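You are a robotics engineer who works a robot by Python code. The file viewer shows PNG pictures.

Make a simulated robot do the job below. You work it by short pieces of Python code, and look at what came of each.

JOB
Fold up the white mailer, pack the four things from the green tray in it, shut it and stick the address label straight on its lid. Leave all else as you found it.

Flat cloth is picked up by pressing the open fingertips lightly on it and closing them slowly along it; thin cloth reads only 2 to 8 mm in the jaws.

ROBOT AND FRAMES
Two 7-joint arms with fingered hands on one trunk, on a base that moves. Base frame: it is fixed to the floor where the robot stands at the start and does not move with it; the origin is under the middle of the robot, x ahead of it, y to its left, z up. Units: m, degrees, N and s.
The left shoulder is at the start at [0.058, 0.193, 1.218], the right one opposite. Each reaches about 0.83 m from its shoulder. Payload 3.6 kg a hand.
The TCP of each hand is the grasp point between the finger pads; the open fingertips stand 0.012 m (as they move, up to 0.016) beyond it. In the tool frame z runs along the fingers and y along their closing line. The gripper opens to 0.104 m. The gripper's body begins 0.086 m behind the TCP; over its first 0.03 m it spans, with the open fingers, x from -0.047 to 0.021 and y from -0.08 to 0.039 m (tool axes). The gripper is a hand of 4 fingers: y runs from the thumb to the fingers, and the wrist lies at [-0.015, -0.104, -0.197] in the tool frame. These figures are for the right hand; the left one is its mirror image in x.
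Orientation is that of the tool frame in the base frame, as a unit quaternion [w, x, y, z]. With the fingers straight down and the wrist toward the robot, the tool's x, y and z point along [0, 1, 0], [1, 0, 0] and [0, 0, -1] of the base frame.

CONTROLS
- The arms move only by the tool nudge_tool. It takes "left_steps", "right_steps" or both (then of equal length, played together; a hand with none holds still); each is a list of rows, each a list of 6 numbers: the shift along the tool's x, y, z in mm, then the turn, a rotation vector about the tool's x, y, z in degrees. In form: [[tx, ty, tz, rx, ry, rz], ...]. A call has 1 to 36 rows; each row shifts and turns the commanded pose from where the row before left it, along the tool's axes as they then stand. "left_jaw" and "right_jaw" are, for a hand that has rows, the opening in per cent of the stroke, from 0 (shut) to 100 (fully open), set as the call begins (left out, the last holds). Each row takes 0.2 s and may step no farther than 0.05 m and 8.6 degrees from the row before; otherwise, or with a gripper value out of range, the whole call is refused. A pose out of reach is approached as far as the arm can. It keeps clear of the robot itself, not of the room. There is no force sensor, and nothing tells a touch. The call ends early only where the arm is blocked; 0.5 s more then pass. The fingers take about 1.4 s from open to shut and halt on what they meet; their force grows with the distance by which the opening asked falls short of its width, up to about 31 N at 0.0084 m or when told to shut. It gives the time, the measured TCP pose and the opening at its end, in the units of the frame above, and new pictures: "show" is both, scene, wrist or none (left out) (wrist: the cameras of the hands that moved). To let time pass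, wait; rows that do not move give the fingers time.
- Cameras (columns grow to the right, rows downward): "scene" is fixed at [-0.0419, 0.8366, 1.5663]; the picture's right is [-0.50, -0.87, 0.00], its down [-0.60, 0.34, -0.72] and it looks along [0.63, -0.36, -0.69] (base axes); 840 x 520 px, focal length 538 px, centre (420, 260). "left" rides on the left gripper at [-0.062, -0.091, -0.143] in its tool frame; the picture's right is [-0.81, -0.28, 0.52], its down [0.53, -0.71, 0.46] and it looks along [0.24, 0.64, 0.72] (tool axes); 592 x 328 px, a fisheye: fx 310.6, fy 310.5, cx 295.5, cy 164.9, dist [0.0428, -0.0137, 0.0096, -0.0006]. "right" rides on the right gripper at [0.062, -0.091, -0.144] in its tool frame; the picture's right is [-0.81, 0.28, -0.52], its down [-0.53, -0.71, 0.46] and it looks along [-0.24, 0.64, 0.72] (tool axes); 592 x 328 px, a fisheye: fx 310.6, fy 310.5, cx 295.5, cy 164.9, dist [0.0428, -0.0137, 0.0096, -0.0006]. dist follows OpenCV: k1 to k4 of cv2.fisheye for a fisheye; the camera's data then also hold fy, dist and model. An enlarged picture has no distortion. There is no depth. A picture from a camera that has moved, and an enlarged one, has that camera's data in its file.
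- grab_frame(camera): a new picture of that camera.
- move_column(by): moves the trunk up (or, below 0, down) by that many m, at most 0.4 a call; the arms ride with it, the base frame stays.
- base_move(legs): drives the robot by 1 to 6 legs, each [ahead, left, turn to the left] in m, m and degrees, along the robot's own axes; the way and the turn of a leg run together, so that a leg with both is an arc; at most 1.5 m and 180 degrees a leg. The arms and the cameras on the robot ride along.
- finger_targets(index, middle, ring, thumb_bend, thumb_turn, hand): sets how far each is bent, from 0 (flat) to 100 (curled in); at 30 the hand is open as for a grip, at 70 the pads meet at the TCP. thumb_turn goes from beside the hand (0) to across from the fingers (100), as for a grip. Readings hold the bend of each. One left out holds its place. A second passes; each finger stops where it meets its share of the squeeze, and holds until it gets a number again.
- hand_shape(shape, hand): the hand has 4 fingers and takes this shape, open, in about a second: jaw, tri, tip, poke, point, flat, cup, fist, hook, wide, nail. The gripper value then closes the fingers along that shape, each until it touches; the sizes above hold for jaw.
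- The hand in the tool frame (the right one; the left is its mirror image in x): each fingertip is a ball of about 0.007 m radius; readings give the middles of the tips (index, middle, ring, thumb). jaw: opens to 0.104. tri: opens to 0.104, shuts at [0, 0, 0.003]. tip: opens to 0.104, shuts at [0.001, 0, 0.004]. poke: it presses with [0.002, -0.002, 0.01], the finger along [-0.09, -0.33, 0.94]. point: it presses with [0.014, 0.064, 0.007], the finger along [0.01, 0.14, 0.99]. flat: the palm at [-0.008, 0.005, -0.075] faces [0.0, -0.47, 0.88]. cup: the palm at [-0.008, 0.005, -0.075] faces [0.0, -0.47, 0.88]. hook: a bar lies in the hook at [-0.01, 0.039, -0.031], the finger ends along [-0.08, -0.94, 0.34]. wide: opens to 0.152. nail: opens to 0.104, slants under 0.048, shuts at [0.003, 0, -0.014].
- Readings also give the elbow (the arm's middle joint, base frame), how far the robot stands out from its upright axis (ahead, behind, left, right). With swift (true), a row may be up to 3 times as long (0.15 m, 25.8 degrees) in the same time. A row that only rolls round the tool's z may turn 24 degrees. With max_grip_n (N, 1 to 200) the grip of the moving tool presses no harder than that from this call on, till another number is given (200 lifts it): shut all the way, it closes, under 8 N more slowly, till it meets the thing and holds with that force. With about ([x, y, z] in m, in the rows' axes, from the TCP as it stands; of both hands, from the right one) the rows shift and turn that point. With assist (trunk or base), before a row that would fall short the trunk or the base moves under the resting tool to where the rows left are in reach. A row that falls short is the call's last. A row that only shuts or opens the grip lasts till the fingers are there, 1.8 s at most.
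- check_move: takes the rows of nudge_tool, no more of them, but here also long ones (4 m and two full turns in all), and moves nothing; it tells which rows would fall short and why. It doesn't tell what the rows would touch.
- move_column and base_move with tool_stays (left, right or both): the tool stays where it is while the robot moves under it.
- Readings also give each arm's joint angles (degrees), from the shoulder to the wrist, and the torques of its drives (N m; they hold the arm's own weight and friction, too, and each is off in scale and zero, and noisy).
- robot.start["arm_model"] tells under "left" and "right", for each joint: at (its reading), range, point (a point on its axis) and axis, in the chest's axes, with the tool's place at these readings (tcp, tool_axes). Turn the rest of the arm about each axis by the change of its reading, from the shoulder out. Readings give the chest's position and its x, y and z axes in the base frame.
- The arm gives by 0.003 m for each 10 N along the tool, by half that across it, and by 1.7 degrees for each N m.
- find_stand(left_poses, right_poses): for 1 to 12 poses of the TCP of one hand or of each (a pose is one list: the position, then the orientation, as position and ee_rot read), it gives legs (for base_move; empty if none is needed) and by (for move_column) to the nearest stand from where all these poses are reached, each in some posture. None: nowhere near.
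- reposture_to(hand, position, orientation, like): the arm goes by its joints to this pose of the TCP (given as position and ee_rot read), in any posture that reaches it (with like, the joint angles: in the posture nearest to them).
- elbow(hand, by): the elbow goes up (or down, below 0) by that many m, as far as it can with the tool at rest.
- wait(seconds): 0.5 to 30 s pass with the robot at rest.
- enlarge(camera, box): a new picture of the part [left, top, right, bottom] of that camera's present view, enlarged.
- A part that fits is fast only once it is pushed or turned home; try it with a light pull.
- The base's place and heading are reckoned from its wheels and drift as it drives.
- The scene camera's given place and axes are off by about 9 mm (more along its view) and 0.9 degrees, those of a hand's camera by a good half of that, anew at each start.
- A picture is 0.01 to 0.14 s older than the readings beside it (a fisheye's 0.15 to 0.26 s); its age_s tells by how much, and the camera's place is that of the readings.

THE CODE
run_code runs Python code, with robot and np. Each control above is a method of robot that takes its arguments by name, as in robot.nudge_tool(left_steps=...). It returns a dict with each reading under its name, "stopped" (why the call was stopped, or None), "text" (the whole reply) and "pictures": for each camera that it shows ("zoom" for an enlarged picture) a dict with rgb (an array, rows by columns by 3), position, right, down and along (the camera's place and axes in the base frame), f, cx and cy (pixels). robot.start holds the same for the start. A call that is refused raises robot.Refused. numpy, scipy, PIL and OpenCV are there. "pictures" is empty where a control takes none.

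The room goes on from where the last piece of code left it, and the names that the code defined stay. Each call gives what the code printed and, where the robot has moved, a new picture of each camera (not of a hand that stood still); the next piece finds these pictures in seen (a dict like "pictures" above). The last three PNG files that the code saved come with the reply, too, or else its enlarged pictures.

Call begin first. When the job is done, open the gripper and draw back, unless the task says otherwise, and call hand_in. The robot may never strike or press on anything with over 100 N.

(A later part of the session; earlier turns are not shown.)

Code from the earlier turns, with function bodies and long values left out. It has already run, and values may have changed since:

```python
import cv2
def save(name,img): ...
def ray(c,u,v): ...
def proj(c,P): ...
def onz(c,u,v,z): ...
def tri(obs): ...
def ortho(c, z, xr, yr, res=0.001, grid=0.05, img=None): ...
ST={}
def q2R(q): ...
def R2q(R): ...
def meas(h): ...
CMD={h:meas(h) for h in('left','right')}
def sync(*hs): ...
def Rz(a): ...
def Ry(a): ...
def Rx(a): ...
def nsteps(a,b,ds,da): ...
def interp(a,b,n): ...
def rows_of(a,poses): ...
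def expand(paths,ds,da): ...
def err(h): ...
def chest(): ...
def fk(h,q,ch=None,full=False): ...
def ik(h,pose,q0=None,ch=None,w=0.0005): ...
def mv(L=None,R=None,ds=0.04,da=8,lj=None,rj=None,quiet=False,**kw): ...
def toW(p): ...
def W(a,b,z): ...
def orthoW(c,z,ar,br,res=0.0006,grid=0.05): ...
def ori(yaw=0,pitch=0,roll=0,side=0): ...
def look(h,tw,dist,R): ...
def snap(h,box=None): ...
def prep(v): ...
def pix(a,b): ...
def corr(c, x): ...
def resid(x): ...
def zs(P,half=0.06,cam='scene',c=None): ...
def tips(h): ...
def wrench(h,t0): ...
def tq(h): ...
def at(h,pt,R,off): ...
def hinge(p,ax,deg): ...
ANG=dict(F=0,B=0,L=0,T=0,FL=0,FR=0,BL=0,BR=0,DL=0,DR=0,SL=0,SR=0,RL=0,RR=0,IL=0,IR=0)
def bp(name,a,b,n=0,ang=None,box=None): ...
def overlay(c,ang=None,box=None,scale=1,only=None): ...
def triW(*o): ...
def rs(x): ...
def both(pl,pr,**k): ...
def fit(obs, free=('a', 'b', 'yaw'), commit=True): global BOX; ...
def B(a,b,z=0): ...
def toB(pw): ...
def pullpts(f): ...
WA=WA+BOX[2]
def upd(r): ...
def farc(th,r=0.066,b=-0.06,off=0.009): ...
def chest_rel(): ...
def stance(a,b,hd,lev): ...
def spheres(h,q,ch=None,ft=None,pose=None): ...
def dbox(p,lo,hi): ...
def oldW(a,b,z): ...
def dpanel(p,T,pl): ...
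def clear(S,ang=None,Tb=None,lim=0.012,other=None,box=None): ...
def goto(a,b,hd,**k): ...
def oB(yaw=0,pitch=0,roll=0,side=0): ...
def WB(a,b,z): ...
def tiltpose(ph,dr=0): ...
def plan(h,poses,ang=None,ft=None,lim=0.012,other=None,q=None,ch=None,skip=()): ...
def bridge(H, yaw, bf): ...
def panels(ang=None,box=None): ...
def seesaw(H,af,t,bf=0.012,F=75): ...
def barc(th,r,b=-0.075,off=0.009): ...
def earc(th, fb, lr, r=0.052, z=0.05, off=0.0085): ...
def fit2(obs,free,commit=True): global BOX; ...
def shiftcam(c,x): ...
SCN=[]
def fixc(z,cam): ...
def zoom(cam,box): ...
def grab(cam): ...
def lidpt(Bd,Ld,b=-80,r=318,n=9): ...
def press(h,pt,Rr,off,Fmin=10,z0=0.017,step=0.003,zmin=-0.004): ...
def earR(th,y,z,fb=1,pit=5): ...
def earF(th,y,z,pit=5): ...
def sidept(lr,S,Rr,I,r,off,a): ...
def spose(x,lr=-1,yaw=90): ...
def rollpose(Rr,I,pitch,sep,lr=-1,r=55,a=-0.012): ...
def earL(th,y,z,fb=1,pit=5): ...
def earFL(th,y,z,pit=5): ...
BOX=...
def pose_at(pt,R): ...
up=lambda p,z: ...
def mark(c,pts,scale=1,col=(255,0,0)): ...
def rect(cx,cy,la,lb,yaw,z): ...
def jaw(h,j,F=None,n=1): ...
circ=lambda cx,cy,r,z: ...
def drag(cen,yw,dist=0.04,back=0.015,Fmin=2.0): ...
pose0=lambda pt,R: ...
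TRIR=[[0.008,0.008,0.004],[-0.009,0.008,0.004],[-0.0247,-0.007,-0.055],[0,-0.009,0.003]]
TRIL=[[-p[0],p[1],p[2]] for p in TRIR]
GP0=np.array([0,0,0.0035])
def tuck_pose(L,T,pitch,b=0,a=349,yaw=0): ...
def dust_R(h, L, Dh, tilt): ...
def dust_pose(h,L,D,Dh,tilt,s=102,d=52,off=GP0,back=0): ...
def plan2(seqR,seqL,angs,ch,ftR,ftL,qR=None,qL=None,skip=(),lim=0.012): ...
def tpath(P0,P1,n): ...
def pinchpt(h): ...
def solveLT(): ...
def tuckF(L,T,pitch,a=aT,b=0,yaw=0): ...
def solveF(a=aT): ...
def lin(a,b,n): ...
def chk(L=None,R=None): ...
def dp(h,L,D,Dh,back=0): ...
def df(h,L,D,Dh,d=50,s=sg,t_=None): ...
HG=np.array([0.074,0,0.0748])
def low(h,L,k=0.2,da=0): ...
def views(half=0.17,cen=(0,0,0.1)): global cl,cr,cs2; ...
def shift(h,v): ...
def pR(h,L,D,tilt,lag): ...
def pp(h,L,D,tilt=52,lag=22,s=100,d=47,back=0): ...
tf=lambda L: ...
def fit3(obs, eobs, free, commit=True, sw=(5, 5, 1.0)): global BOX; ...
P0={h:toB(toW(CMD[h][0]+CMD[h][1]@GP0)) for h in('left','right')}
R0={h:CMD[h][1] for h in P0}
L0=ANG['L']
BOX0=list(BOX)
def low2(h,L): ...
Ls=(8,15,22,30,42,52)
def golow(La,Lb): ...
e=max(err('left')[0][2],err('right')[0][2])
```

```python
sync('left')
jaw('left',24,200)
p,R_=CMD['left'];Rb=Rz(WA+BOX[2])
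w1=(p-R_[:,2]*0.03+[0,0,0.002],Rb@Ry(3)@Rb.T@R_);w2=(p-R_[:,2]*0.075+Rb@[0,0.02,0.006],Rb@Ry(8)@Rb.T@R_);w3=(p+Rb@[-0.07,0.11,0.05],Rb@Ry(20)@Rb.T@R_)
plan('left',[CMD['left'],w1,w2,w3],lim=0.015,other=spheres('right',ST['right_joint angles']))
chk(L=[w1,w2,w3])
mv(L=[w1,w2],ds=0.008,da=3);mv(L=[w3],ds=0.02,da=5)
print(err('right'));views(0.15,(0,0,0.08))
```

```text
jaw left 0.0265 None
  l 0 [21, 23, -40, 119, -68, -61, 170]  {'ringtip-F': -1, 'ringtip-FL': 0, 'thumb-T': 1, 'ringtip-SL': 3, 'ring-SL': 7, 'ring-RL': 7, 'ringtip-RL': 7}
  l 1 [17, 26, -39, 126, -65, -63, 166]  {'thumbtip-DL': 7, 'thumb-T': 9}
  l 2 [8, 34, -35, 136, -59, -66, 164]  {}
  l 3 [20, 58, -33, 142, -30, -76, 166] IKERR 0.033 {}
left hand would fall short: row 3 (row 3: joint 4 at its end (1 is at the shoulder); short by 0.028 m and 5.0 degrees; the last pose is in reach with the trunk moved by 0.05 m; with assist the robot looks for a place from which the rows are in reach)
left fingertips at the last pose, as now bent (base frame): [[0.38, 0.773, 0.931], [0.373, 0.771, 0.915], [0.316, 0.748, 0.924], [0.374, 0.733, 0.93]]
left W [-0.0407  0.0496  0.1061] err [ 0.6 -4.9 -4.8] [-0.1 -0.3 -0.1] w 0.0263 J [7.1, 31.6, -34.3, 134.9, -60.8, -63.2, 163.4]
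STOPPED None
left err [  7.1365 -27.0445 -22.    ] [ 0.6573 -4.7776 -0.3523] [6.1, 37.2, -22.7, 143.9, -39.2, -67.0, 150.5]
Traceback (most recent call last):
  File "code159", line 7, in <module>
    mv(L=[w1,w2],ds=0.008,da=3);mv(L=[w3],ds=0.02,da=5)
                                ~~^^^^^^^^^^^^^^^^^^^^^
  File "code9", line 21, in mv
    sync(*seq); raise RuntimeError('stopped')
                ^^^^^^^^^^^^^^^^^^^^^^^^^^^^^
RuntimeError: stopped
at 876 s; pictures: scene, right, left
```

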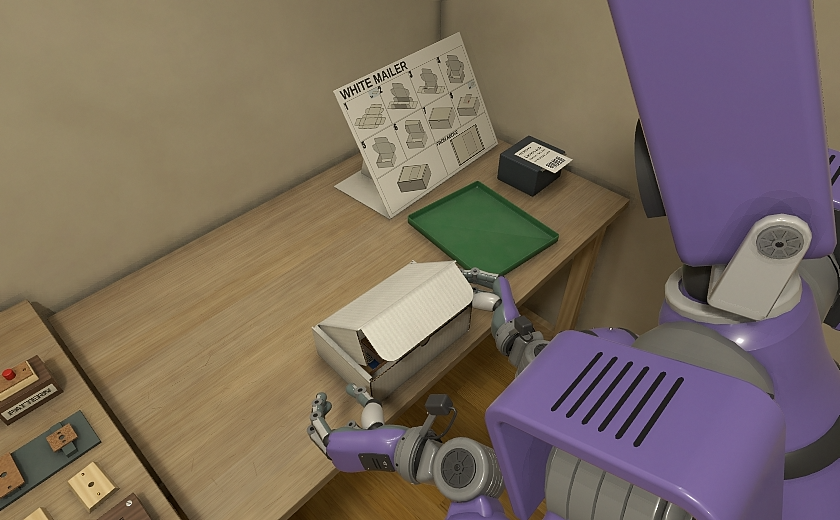

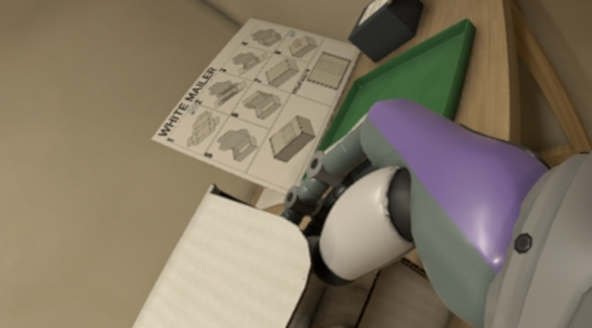

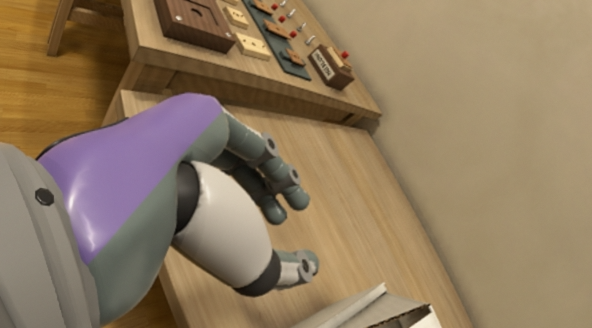

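```python
print(toW(meas('left')[0]),err('right'))
PK={'left':np.array([-0.002,-0.002,0.003]),'right':np.array([0.002,-0.002,0.003])}
a1=at('left',(0.08,0.14,0.16),CMD['left'][1],GP0);a2=at('left',(0.11,0.11,0.19),ori(-50,12),GP0)
sq=[a1]+interp(a1,a2,4)
SRr=spheres('right',ST['right_joint angles'])
q=plan('left',interp(CMD['left'],a1,2)+sq[1:],lim=0.03,other=SRr)
chk(L=sq)
mv(L=sq,ds=0.025,da=7)
upd(robot.hand_shape(shape='poke',hand='left'));print(ST['left_fingertips'],ST['left_width'],ST['left_bend'])
cs3=zs(WB(0,0,0.08),0.15);cl=grab('left');cr=grab('right')
save('c.png',cs3['rgb']);save('b.png',overlay(cl,scale=2))
```

```text
[-0.0326  0.0944  0.1302] (array([ 0.5765, -0.3259,  0.4334]), array([-0.2083, -0.1238, -0.438 ]))
  l 0 [17, 39, -19, 139, -26, -67, 147]  {}
  l 1 [27, 41, -17, 131, -16, -65, 144]  {}
  l 2 [29, 61, -20, 126, -7, -41, 132]  {}
  l 3 [55, 76, -44, 118, 14, -18, 103]  {}
  l 4 [112, 75, -96, 107, 100, -16, 3]  {}
  l 5 [116, 65, -90, 96, 110, -42, -29]  {}
every row is in reach
left fingertips at the last pose, as now bent (base frame): [[0.52, 0.769, 0.975], [0.529, 0.785, 0.975], [0.506, 0.818, 1.028], [0.492, 0.798, 0.968]]
left W [0.108  0.1102 0.1941] err [-1.3 -0.8  0.7] [-0.1  0.   0.4] w 0.026 J [107.5, 64.9, -79.3, 96.8, 105.2, -45.7, -26.4]
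[[-0.001, 0.0031, 0.0039], [0.0083, -0.0033, -0.0452], [0.0254, -0.007, -0.0524], [-0.0113, 0.0, -0.0376]] 0.0 [70.0, 92.0, 93.0, 100.0, 95.0]
at 883 s; pictures: scene, left, c.png, b.png
```

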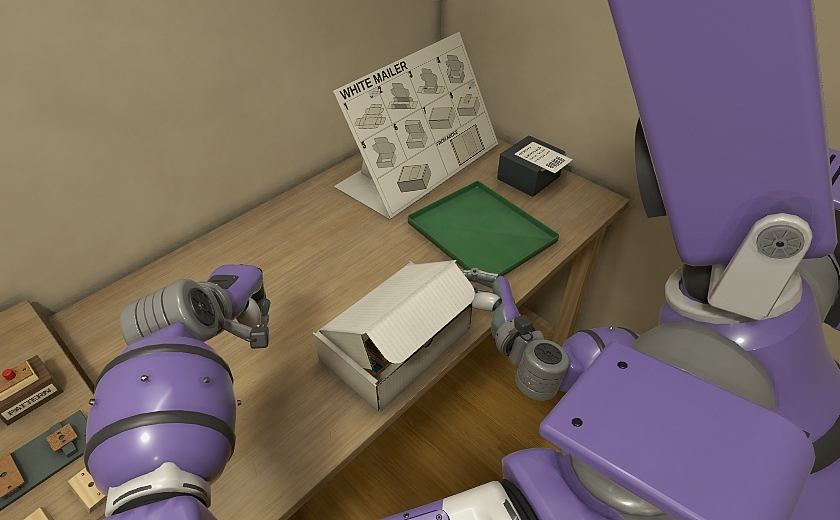

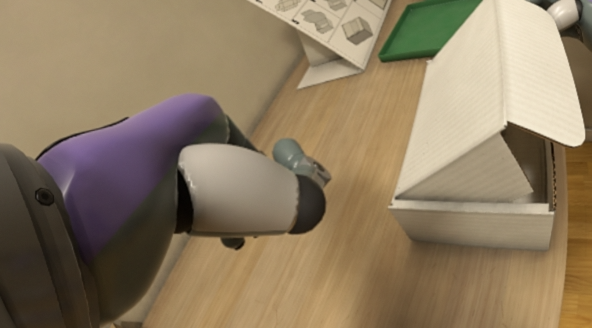

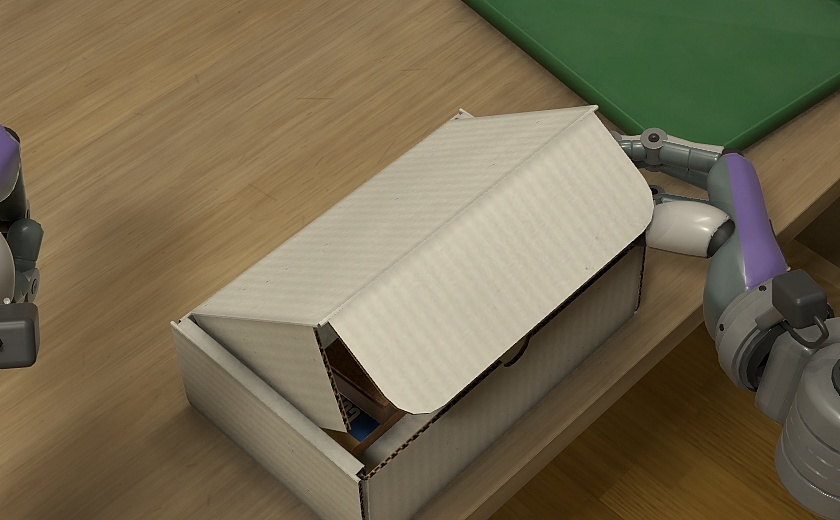

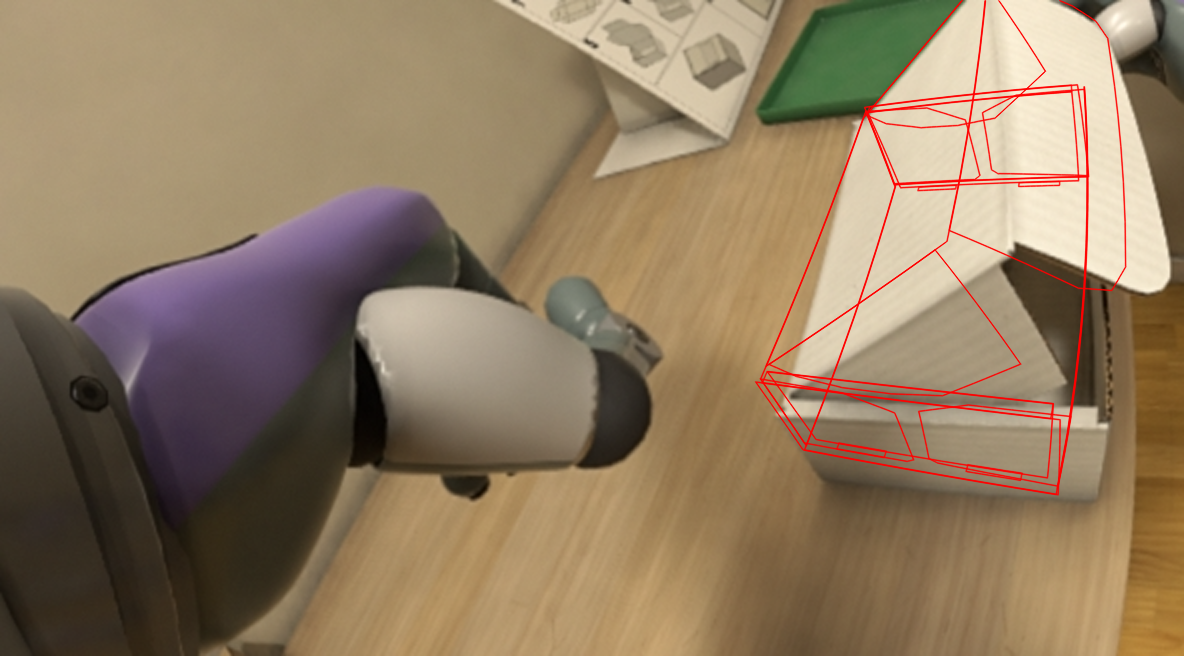

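```python
obs=[(cs3,'F',-149.5,113,366,478),(cs3,'SL',75,191,172,322),(cs3,'base',74,116,189,401),(cs3,'SR',75,-191,461,110),(cs3,'base',-74,-116,637,313),(cs3,'L',292.5,105,322,325),(cs3,'L',292.5,-105,596,106),(cs3,'DL',263,171,346,431)]
obs+=[(cl,n,a,b,u/2,v/2) for n,a,b,u,v in[('SL',75,191,779,414),('SL',-75,191,1107,426),('base',74,116,823,478),('base',-74,116,1097,497),('L',292.5,105,1012,250),('DL',263,171,1065,385),('SR',75,-191,853,123)]]
eobs=[(cs3,'T',(363,80),(363,-80),545,322),(cl,'T',(363,80),(363,-80),1160/2,215/2)]
fit3(obs,eobs,('a','b','yaw','L','DL','T'))
save('c.png',overlay(shiftcam(cs3,SCN[-1])));save('b.png',overlay(cl,scale=2));save('a.png',overlay(cr,scale=2))
print([np.round(toB(t)*1000,1) for t in tips('right')])
```

```text
fit [-5.2 -0.9  0.7] {'a': 44.7, 'b': -94.3, 'yaw': 0.6, 'L': 52.6, 'DL': 87.4, 'T': 69.4} res mm [ 1.5  1.1  0.8 -0.7  1.5  0.2  0.1 -0.  -1.  -1.3 -2.   0.2  0.1  1.1 -0.4  0.5 -0.  -0.4  0.1 -1.3  1.6  0.8 -1.7  0.9 -0.7  1.7  0.7 -0.6 -0.2 -0.9  0.7
 -0.1]
[array([ -29.2, -111.3,  113. ]), array([ -29.1, -111. ,   98. ]), array([ -99.1, -121.8,   84.5]), array([-33.8, -98.4, 106.8])]
at 883 s; pictures: c.png, b.png, a.png
```

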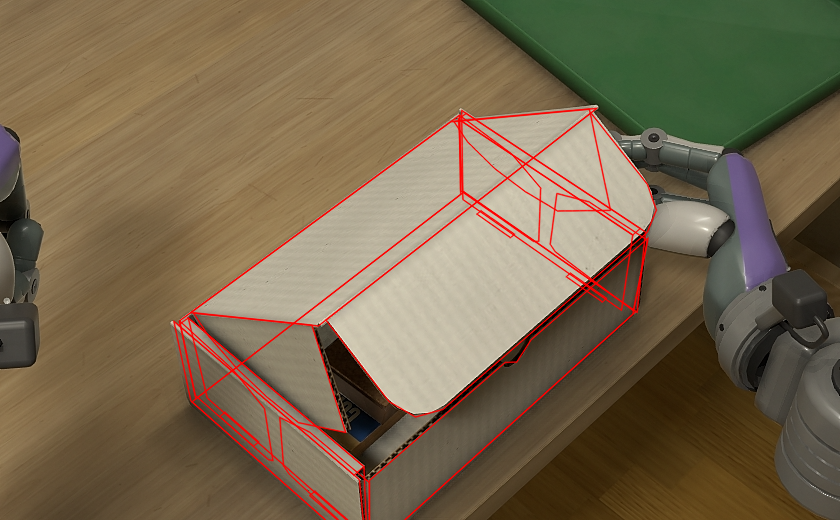

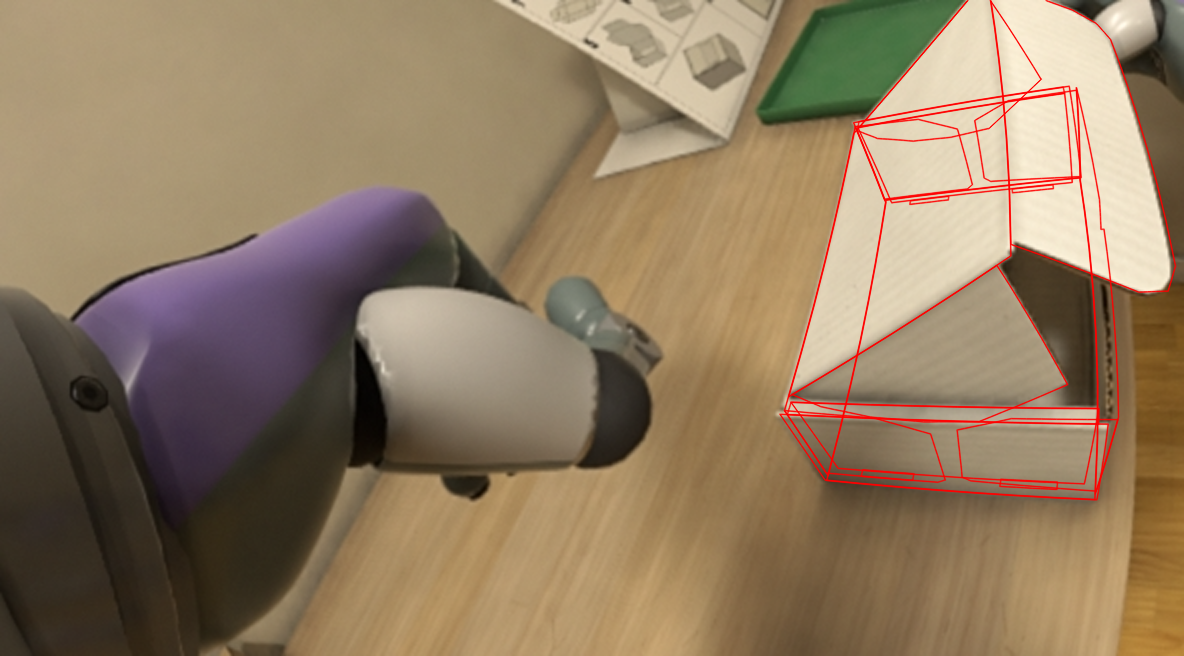

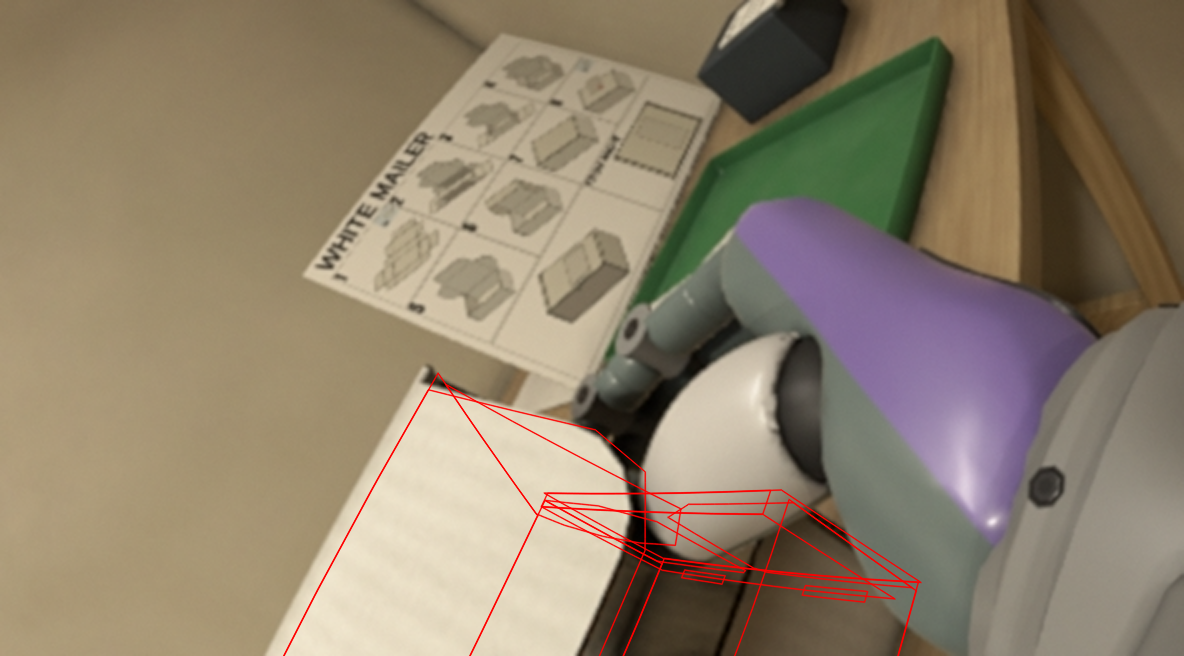

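```python
ANG.update(DR=89,F=88)
PK['left']=np.array(ST['left_fingertips'][0])
def lidp(L,s=48,b=0,n=-7.5,R_=None,h='left'): return at(h,bp('L',147.5+s,b,n,{'L':L}),RLid if R_ is None else R_,PK[h])
RLid=oB(-60,10)
sq=[at('left',(0.115,0.0,0.18),oB(-55,11),PK['left']),lidp(52.6,n=-45),lidp(52.6,n=-14)]
plan('left',sq+[lidp(52.6)],lim=0.025,other=SRr,skip=('idxtip-L',))
chk(L=sq+[lidp(52.6),lidp(75)])
mv(L=sq,ds=0.02,da=5)
tL0=tq('left')
for n_ in(-10,-8,-6.5):
    mv(L=[lidp(52.6,n=n_)],quiet=True);print(n_,np.round(wrench('left',tL0),1),np.round(err('left')[0],1))
views(0.15,(0,0,0.08))
```

```text
l 0 [110, 52, -83, 98, 94, -43, -13]  {}
  l 1 [108, 39, -88, 96, 86, -40, -5]  {}
  l 2 [106, 41, -90, 99, 80, -37, -1]  {'thumb-L': 10, 'idx-L': 19}
  l 3 [106, 41, -90, 100, 79, -36, 0]  {'thumb-L': 4, 'idx-L': 12, 'thumbtip-L': 23}
every row is in reach
left fingertips at the last pose, as now bent (base frame): [[0.536, 0.582, 0.876], [0.533, 0.6, 0.923], [0.539, 0.615, 0.93], [0.523, 0.583, 0.917]]
left W [ 0.0888 -0.0907  0.1201] err [ 0.9 -0.3  1. ] [-0.1 -0.   0.5] w 0.0 J [106.5, 40.8, -89.9, 99.7, 79.8, -37.0, 0.2]
-10 [-0.8  1.2  0.7] [-0.1 -1.1  1.7]
-8 [-0.1  0.4  1. ] [0.4 0.8 0.6]
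-6.5 [1.2 1.3 2.1] [1.  0.7 1.7]
at 888 s; pictures: scene, left, c.png, a.png, b.png
```

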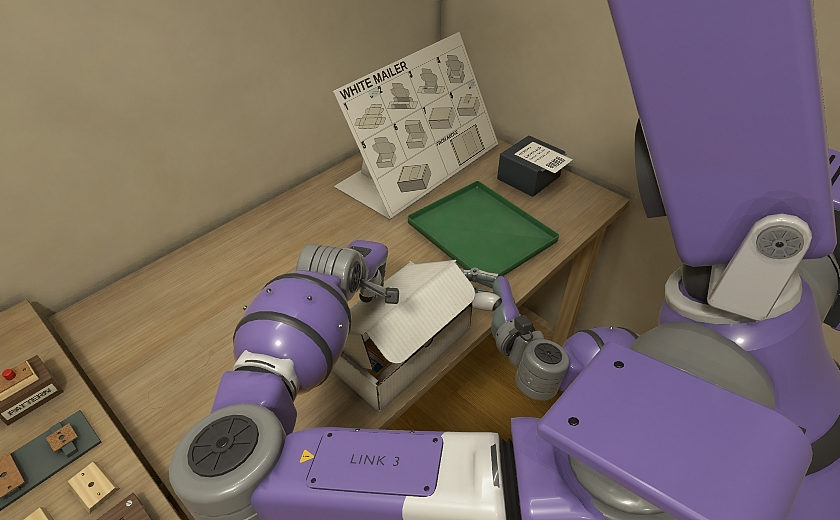

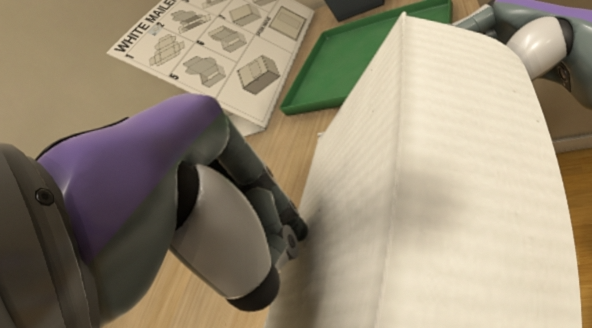

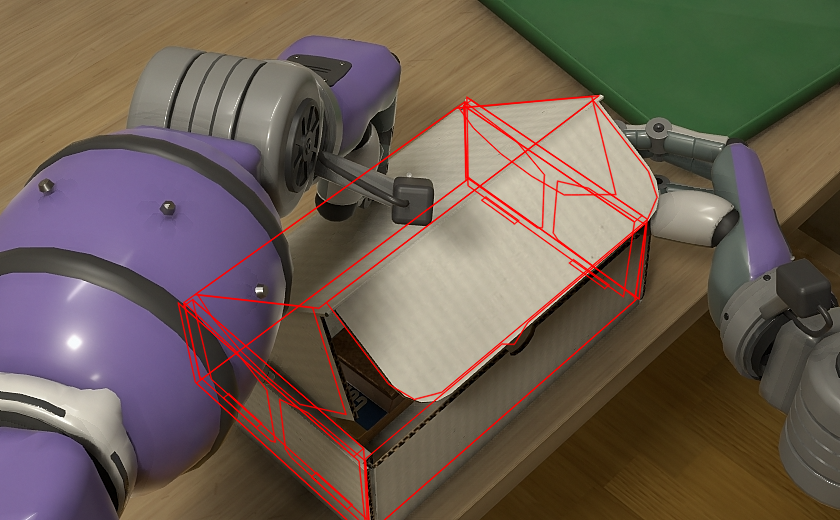

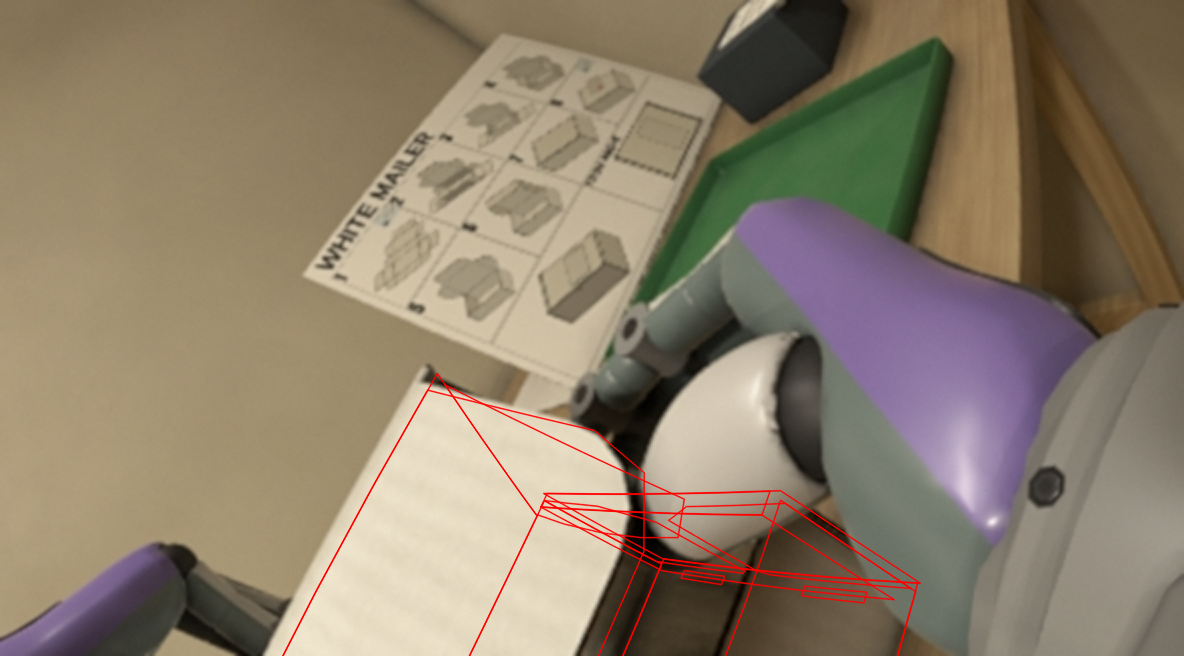

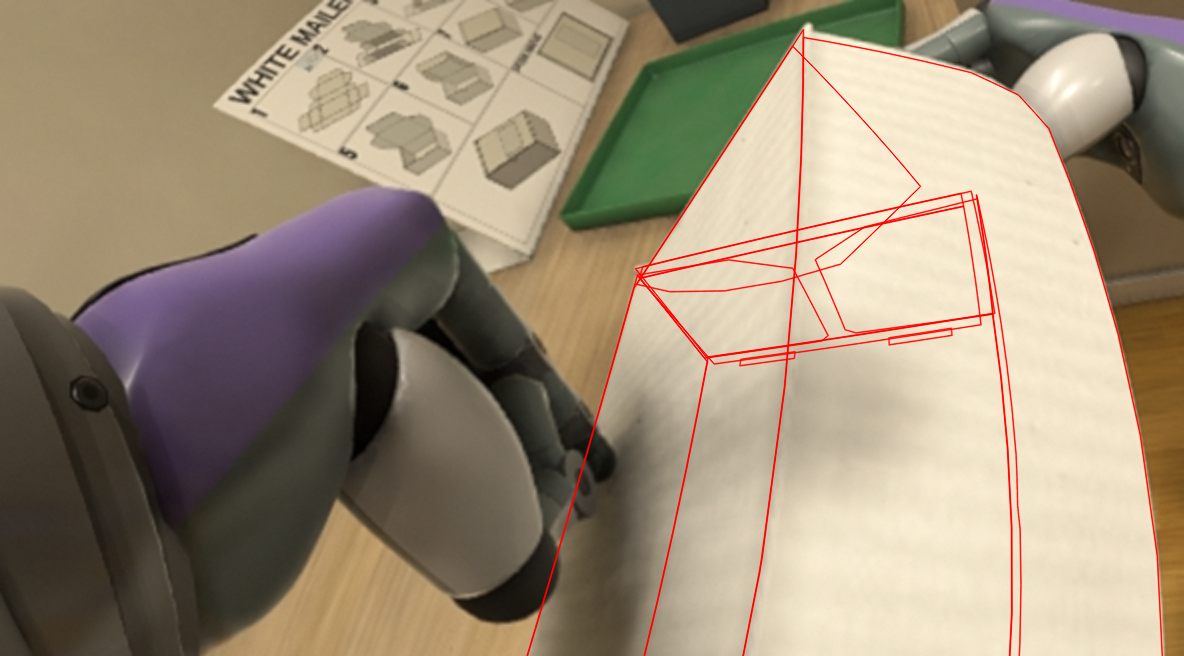

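```python
sync('right')
jaw('right',24,200)
p,R_=CMD['right'];Rb=Rz(WA+BOX[2])
w1=(p-R_[:,2]*0.03+[0,0,0.001],Rb@Ry(2)@Rb.T@R_);w2=(p-R_[:,2]*0.07+Rb@[0,-0.025,0.003],Rb@Ry(5)@Rb.T@R_);w3=(p+Rb@[-0.04,-0.11,0.012],Rb@Ry(8)@Rb.T@R_);w4=(p+Rb@[0.02,-0.16,0.05],Rb@Ry(15)@Rb.T@R_)
plan('right',[CMD['right'],w1,w2,w3,w4],lim=0.015)
r=robot.check_move(right_steps=rows_of(CMD['right'],[w1,w2,w3,w4]));print(r['text'][:300])
mv(R=[w1,w2],ds=0.008,da=3)
if 'every row' in r['text']: mv(R=[w3,w4],ds=0.02,da=5)
print(np.round(wrench('left',tL0),1));views(0.15,(0,0,0.08))
```

```text
jaw right 0.0266 None
  r 0 [27, 20, -51, 117, -72, -77, 168]  {'thumb-T': -2, 'ringtip-F': 5, 'ringtip-FR': 6, 'ringtip-SR': 7, 'ring-SR': 9, 'ring-RR': 9, 'thumbtip-DR': 9}
  r 1 [23, 23, -51, 123, -73, -79, 165]  {'thumb-T': 4, 'thumbtip-DR': 6}
  r 2 [16, 31, -50, 132, -71, -81, 165]  {}
  r 3 [16, 42, -40, 136, -56, -78, 166]  {}
  r 4 [26, 49, -28, 138, -27, -79, 155]  {}
every row is in reach
right fingertips at the last pose, as now bent (base frame): [[0.597, 0.302, 0.939], [0.592, 0.301, 0.922], [0.527, 0.292, 0.927], [0.572, 0.334, 0.935]]
right W [-0.0547 -0.2456  0.1112] err [-0.5  1.1 -2.1] [ 0.8 -0.5  0.2] w 0.0267 J [16.0, 30.7, -50.6, 131.4, -71.7, -80.7, 166.7]
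right W [ 0.0332 -0.3622  0.1549] err [-0.9 -0.2 -1.1] [ 0.6 -0.5  0.4] w 0.0267 J [20.8, 42.0, -20.9, 137.3, -29.1, -73.9, 149.5]
[1.1 0.2 2.2]
at 895 s; pictures: scene, right, c.png, a.png, b.png
```

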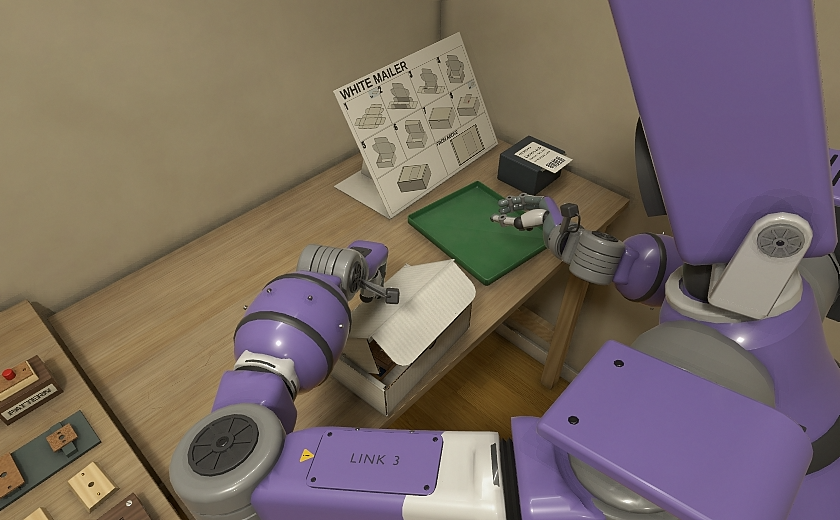

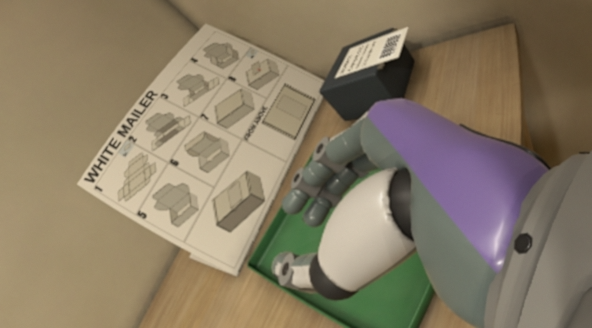

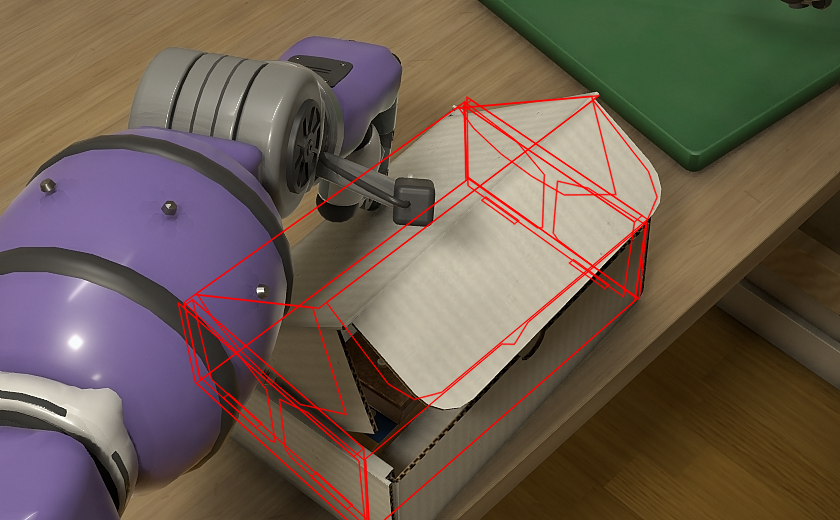

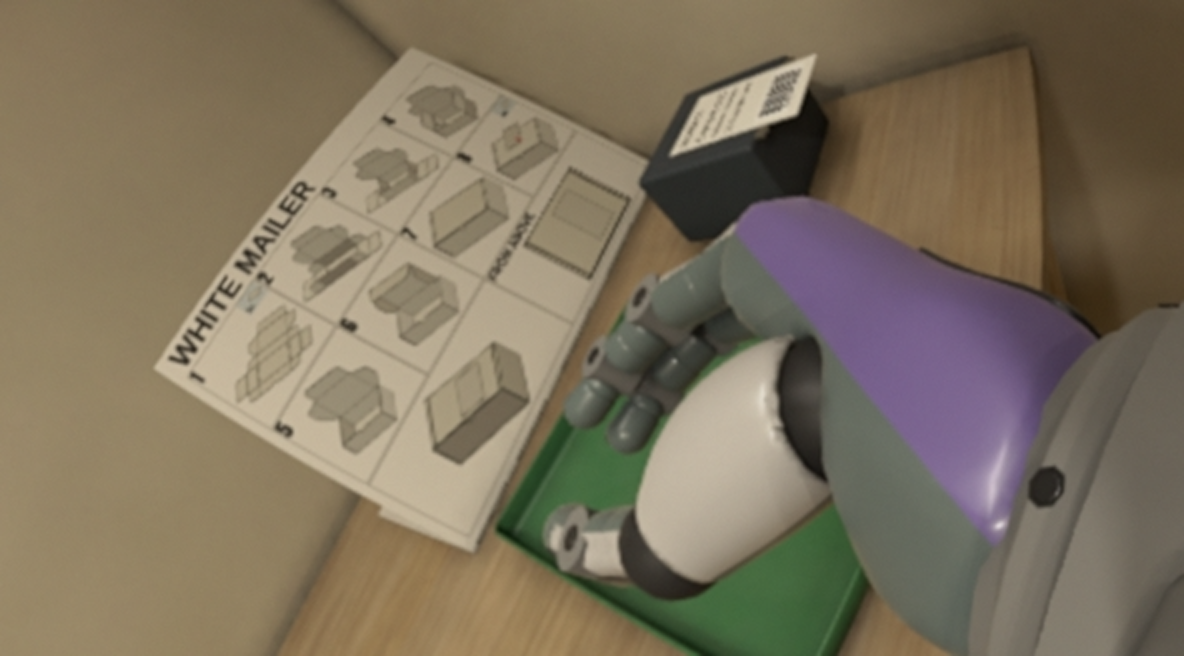

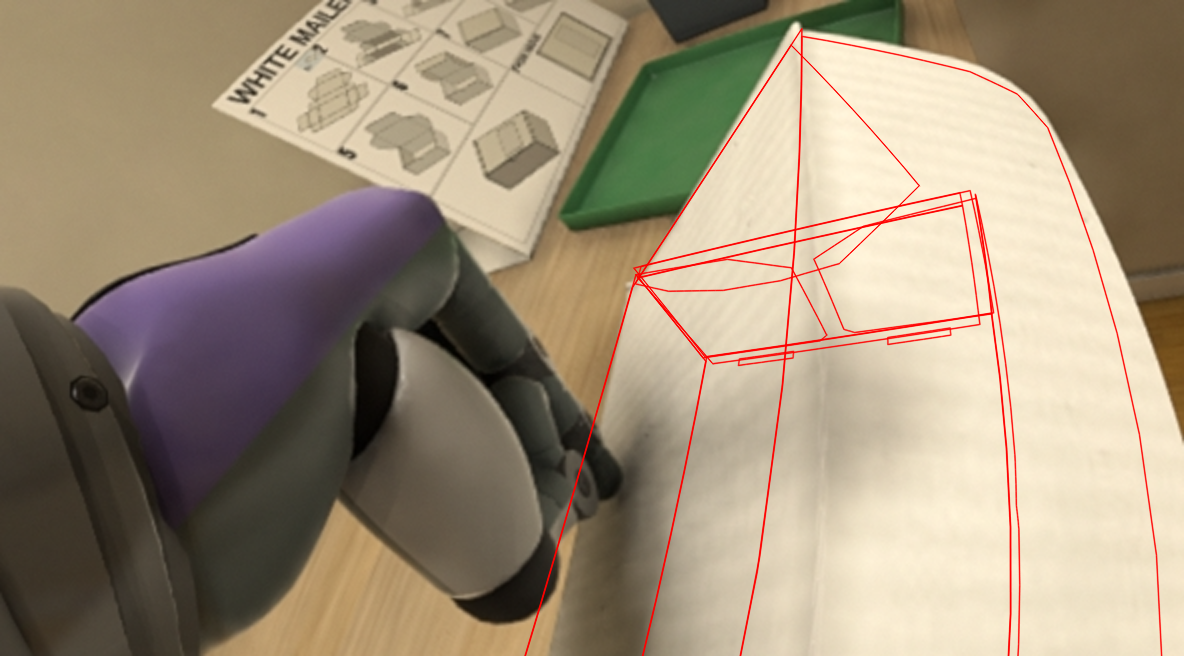

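```python
print(ST['left_fingertips'],tips('left')[0])
a2=at('right',(0.02,-0.32,0.16),ori(45,40),GP0)
sq=interp(CMD['right'],a2,4)
SLl=spheres('left',ST['left_joint angles'])
q=plan('right',sq,lim=0.03,other=SLl)
r=robot.check_move(right_steps=rows_of(CMD['right'],sq));print(r['text'][:300])
if 'every row' in r['text']:
    mv(R=sq,ds=0.02,da=7)
    upd(robot.hand_shape(shape='poke',hand='right'));print(ST['right_fingertips'],ST['right_bend'])
cs3=zs(WB(0,0,0.08),0.15);cl=grab('left');cr=grab('right')
save('c.png',cs3['rgb']);save('a.png',cv2.resize(cr['rgb'],None,fx=2,fy=2,interpolation=cv2.INTER_CUBIC));save('b.png',cv2.resize(cl['rgb'],None,fx=2,fy=2,interpolation=cv2.INTER_CUBIC))
```

```text
[[-0.0038, -0.0068, 0.0007], [0.0087, -0.0044, -0.0466], [0.025, -0.0067, -0.0545], [-0.0057, -0.0034, -0.0407]] [ 0.0773 -0.087   0.1126]
  r 0 [15, 58, -21, 135, -38, -54, 148]  {}
  r 1 [10, 70, -17, 130, -54, -35, 152]  {}
  r 2 [8, 76, -9, 124, -82, -15, 165]  {}
  r 3 [143, 84, -145, 125, -97, -13, 170] IKERR 0.022 {}
every row is in reach
right fingertips at the last pose, as now bent (base frame): [[0.554, 0.37, 0.951], [0.569, 0.362, 0.951], [0.556, 0.302, 0.978], [0.547, 0.338, 0.926]]
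right W [ 0.0167 -0.3222  0.1617] err [-1.4 -1.1 -1. ] [ 0.7 -0.4  0.2] w 0.0267 J [16.0, 58.4, 4.5, 119.7, -72.9, 29.2, 130.5]
[[0.0025, 0.0039, 0.0043], [-0.0087, -0.0028, -0.0441], [-0.0249, -0.0074, -0.0499], [0.009, -0.0015, -0.0386]] [68.0, 91.0, 92.0, 100.0, 96.0]
at 901 s; pictures: scene, right, c.png, a.png, b.png
```

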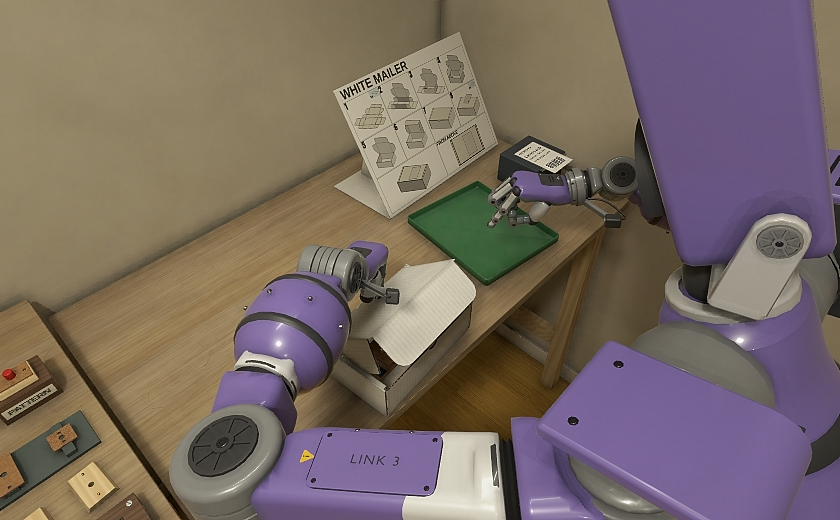

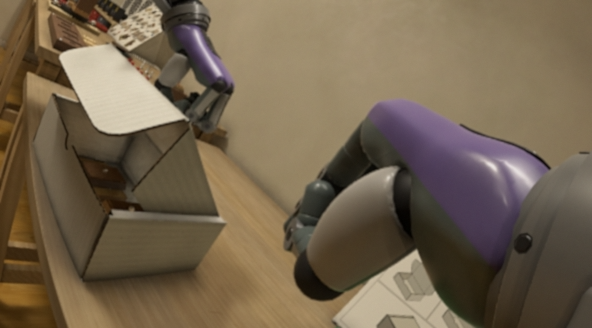

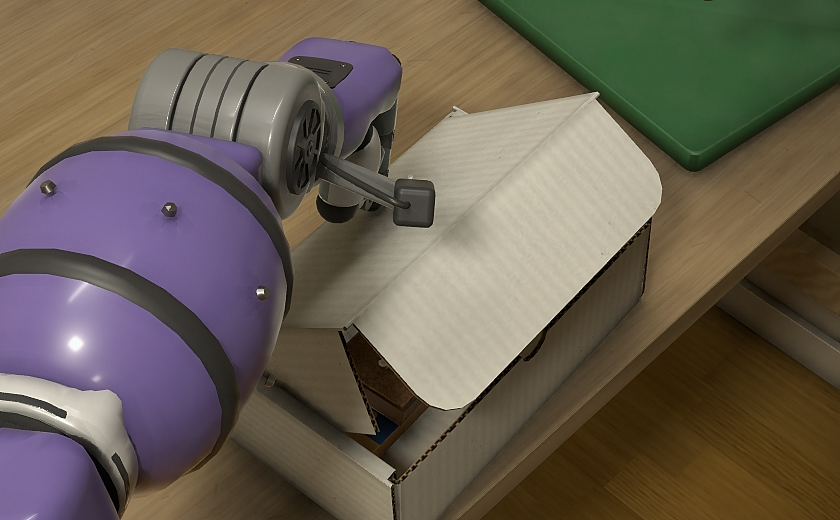

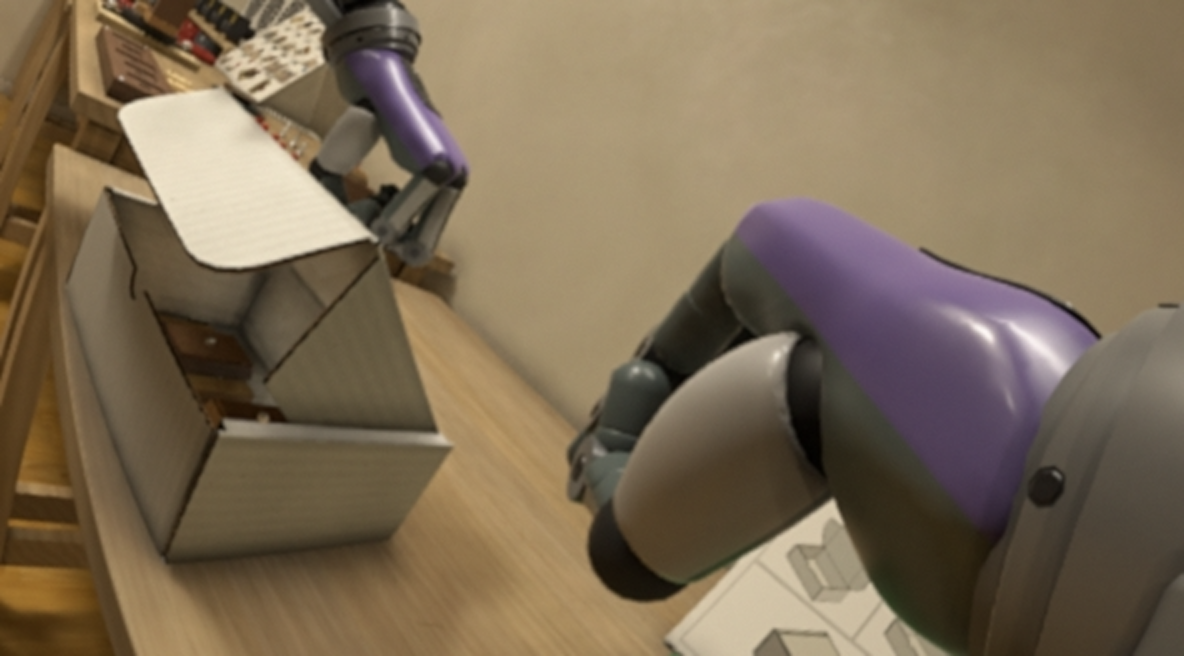

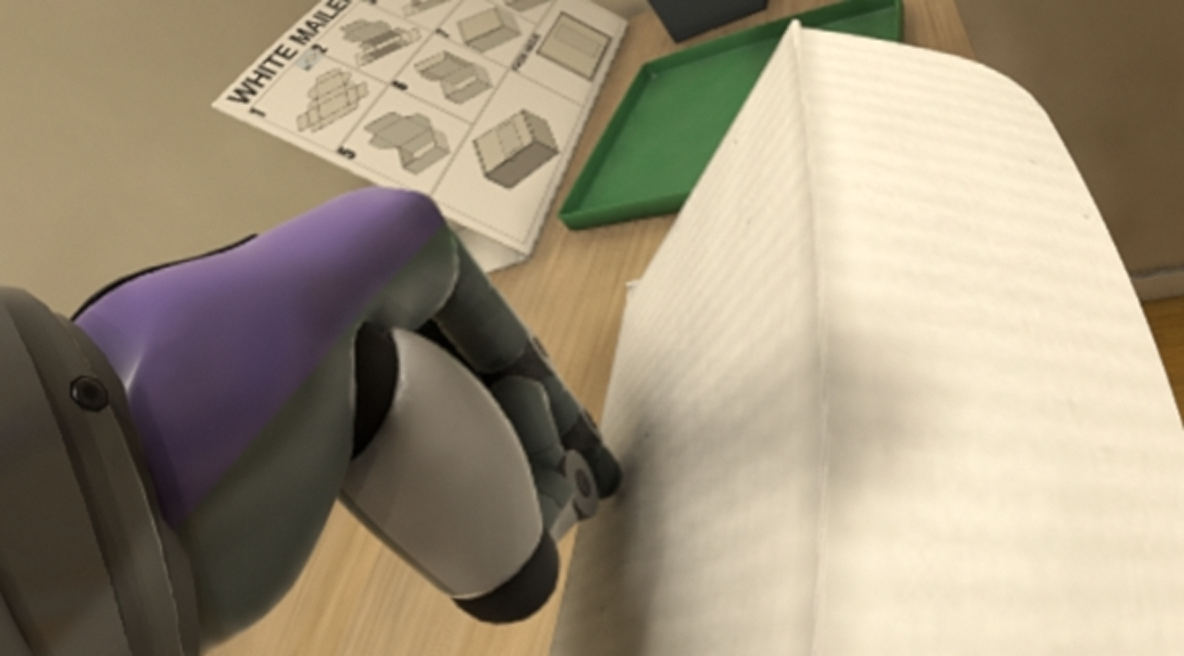

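```python
obs=[(cs3,'F',-149.5,113,396,483),(cs3,'SR',75,-191,454,106),(cs3,'base',-74,-116,643,296),(cs3,'L',292.5,105,343,328),(cs3,'L',292.5,-105,597,94),(cs3,'DL',263,171,378,433)]
obs+=[(cr,n,a,b,u/2,v/2) for n,a,b,u,v in[('SR',75,-191,451,444),('SR',-75,-191,219,431),('base',74,-116,391,539),('base',-74,-116,166,560),('base',-74,116,67,287),('L',292.5,-105,376,240),('DR',263,-171,266,382),('F',-149.5,113,108,188)]]
obs+=[(cl,'L',292.5,-105,795/2,22/2),(cl,'SR',75,-191,627/2,283/2)]
eobs=[(cs3,'T',(363,80),(363,-80),565,308),(cr,'T',(363,80),(363,-80),155/2,192/2)]
fit3(obs,eobs,('a','b','yaw','L','DR','DL','T','F'))
save('c.png',overlay(shiftcam(cs3,SCN[-1])));save('a.png',overlay(cr,scale=2))
upd(robot.wait(seconds=0.5));print(ST['right_fingertips'],ST['left_fingertips'])
T_=panels()['L'][0];print([np.round(T_[:3,:3].T@(p-T_[:3,3])*1000,1) for p in tips('left')])
PK['right']=np.array([0.002,-0.001,0.003])
def tkp(L,T,R_,d=44,b=0,n=-7.5): return at('right',bp('T',292.5+d,b,n,{'L':L,'T':T}),R_,PK['right'])
St=[(52,68,-20),(53,80,-7.5),(56,95,-7.5),(60,107,-7.5),(68,106,-7.5)]
for yw,pt in((45,40),(30,50),(55,50)):
    print(yw,pt);R_=ori(yw,pt)
    sq=[at('right',(-0.075,-0.22,0.17),R_,PK['right'])]+[tkp(L,T,R_,n=n) for L,T,n in St]
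    plan('right',sq,ang=[None]+[{'L':L,'T':T} for L,T,n in St],lim=0.02,other=SLl,skip=('idxtip-T',))
    print(robot.check_move(right_steps=rows_of(CMD['right'],sq))['text'][:250].split('\n')[0])
```

```text
fit [ 2.4  2.6 -0.8] {'a': 38.1, 'b': -89.3, 'yaw': 4.4, 'L': 51.3, 'DR': 88.4, 'DL': 88.8, 'T': 71.7, 'F': 89.1} res mm [ 0.4 -1.5  0.6  1.3 -1.6  1.   0.6  0.1  0.2  0.1 -0.3 -0.3  1.3  0.5 -0.5  0.3 -0.8 -0.3 -1.2  0.6  0.2 -1.7  1.7  1.8 -0.6  0.4 -0.2 -1.2 -0.7  0.9  0.4
  0.4  0.1  0. ]
[[0.0023, 0.0005, 0.0031], [-0.0088, -0.0038, -0.0471], [-0.0253, -0.0071, -0.0551], [0.005, -0.0031, -0.0413]] [[-0.0039, -0.0067, -0.0003], [0.0087, -0.0044, -0.0466], [0.025, -0.0067, -0.0545], [-0.0057, -0.0034, -0.0407]]
[array([198.2,  -0.7,  -7.5]), array([219.9,  10. , -48.9]), array([214.3,  20.5, -62.8]), array([225.8,   1.8, -37.1])]
45 40
  r 0 [6, 58, 0, 142, -117, 22, 170] IKERR 0.017 {}
  r 1 [24, 17, -20, 142, -149, 54, 170] IKERR 0.002 {}
  r 2 [23, 17, -21, 138, -148, 50, 168]  {'idx-T': 14}
  r 3 [22, 18, -21, 135, -147, 46, 166]  {'idx-T': 10, 'ring-L': 14, 'ring-T': 14}
  r 4 [22, 18, -22, 132, -146, 43, 164]  {'ring-T': 4, 'ring-L': 4, 'idx-T': 6, 'mid-T': 9, 'mid-L': 9, 'idx-L': 17}
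  r 5 [20, 19, -23, 130, -145, 38, 162]  {'ring-L': -2, 'ring-T': -2, 'idx-T': 4, 'mid-L': 4, 'mid-T': 4, 'idxtip-F': 6, 'idx-L': 13}
right hand would fall short: row 1, 2 (row 1: joint 4 at its end (1 is at the shoulder); short by 0.012 m and 0.0 degrees; another posture of the arm reaches the last pose; with assist the robot looks for a place from which the rows are in reach)
30 50
  r 0 [-3, 28, 2, 142, -121, 20, 148] IKERR 0.032 {}
  r 1 [4, -4, -19, 142, -159, 38, 151] IKERR 0.004 {}
  r 2 [5, -2, -19, 138, -157, 34, 150]  {'idx-T': 16}
  r 3 [5, -1, -19, 135, -155, 30, 150]  {'idx-T': 13}
  r 4 [6, 1, -19, 132, -154, 27, 149]  {'idx-T': 9, 'ring-T': 12, 'ring-L': 12, 'mid-T': 17, 'mid-L': 17}
  r 5 [5, 3, -20, 129, -152, 22, 148]  {'idxtip-F': 6, 'ring-T': 7, 'ring-L': 7, 'idx-T': 7, 'mid-T': 11, 'mid-L': 11, 'idx-F': 18}
right hand would fall short: row 1, 2 (row 1: joint 4 at its end (1 is at the shoulder); short by 0.035 m and 4.0 degrees; another posture of the arm reaches the last pose; with assist the robot looks for a place from which the rows are in reach)
55 50
  r 0 [4, 49, 5, 136, -72, 28, 120]  {}
  r 1 [26, 33, -24, 135, -125, 29, 159]  {}
  r 2 [28, 35, -28, 130, -121, 24, 154]  {'idx-T': 14}
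  r 3 [29, 36, -30, 127, -118, 20, 151]  {'idx-T': 11, 'ring-T': 13, 'ring-L': 13}
  r 4 [30, 38, -34, 124, -114, 16, 147]  {'ring-T': 2, 'ring-L': 2, 'idx-T': 7, 'mid-T': 11, 'mid-L': 11, 'ringtip-T': 16, 'ringtip-L': 20}
  r 5 [32, 40, -39, 121, -108, 10, 141]  {'ring-T': -4, 'ring-L': -3, 'idx-T': 5, 'mid-T': 6, 'mid-L': 6, 'idxtip-F': 6, 'ringtip-T': 12}
every row is in reach
at 901 s; pictures: scene, c.png, a.png
```

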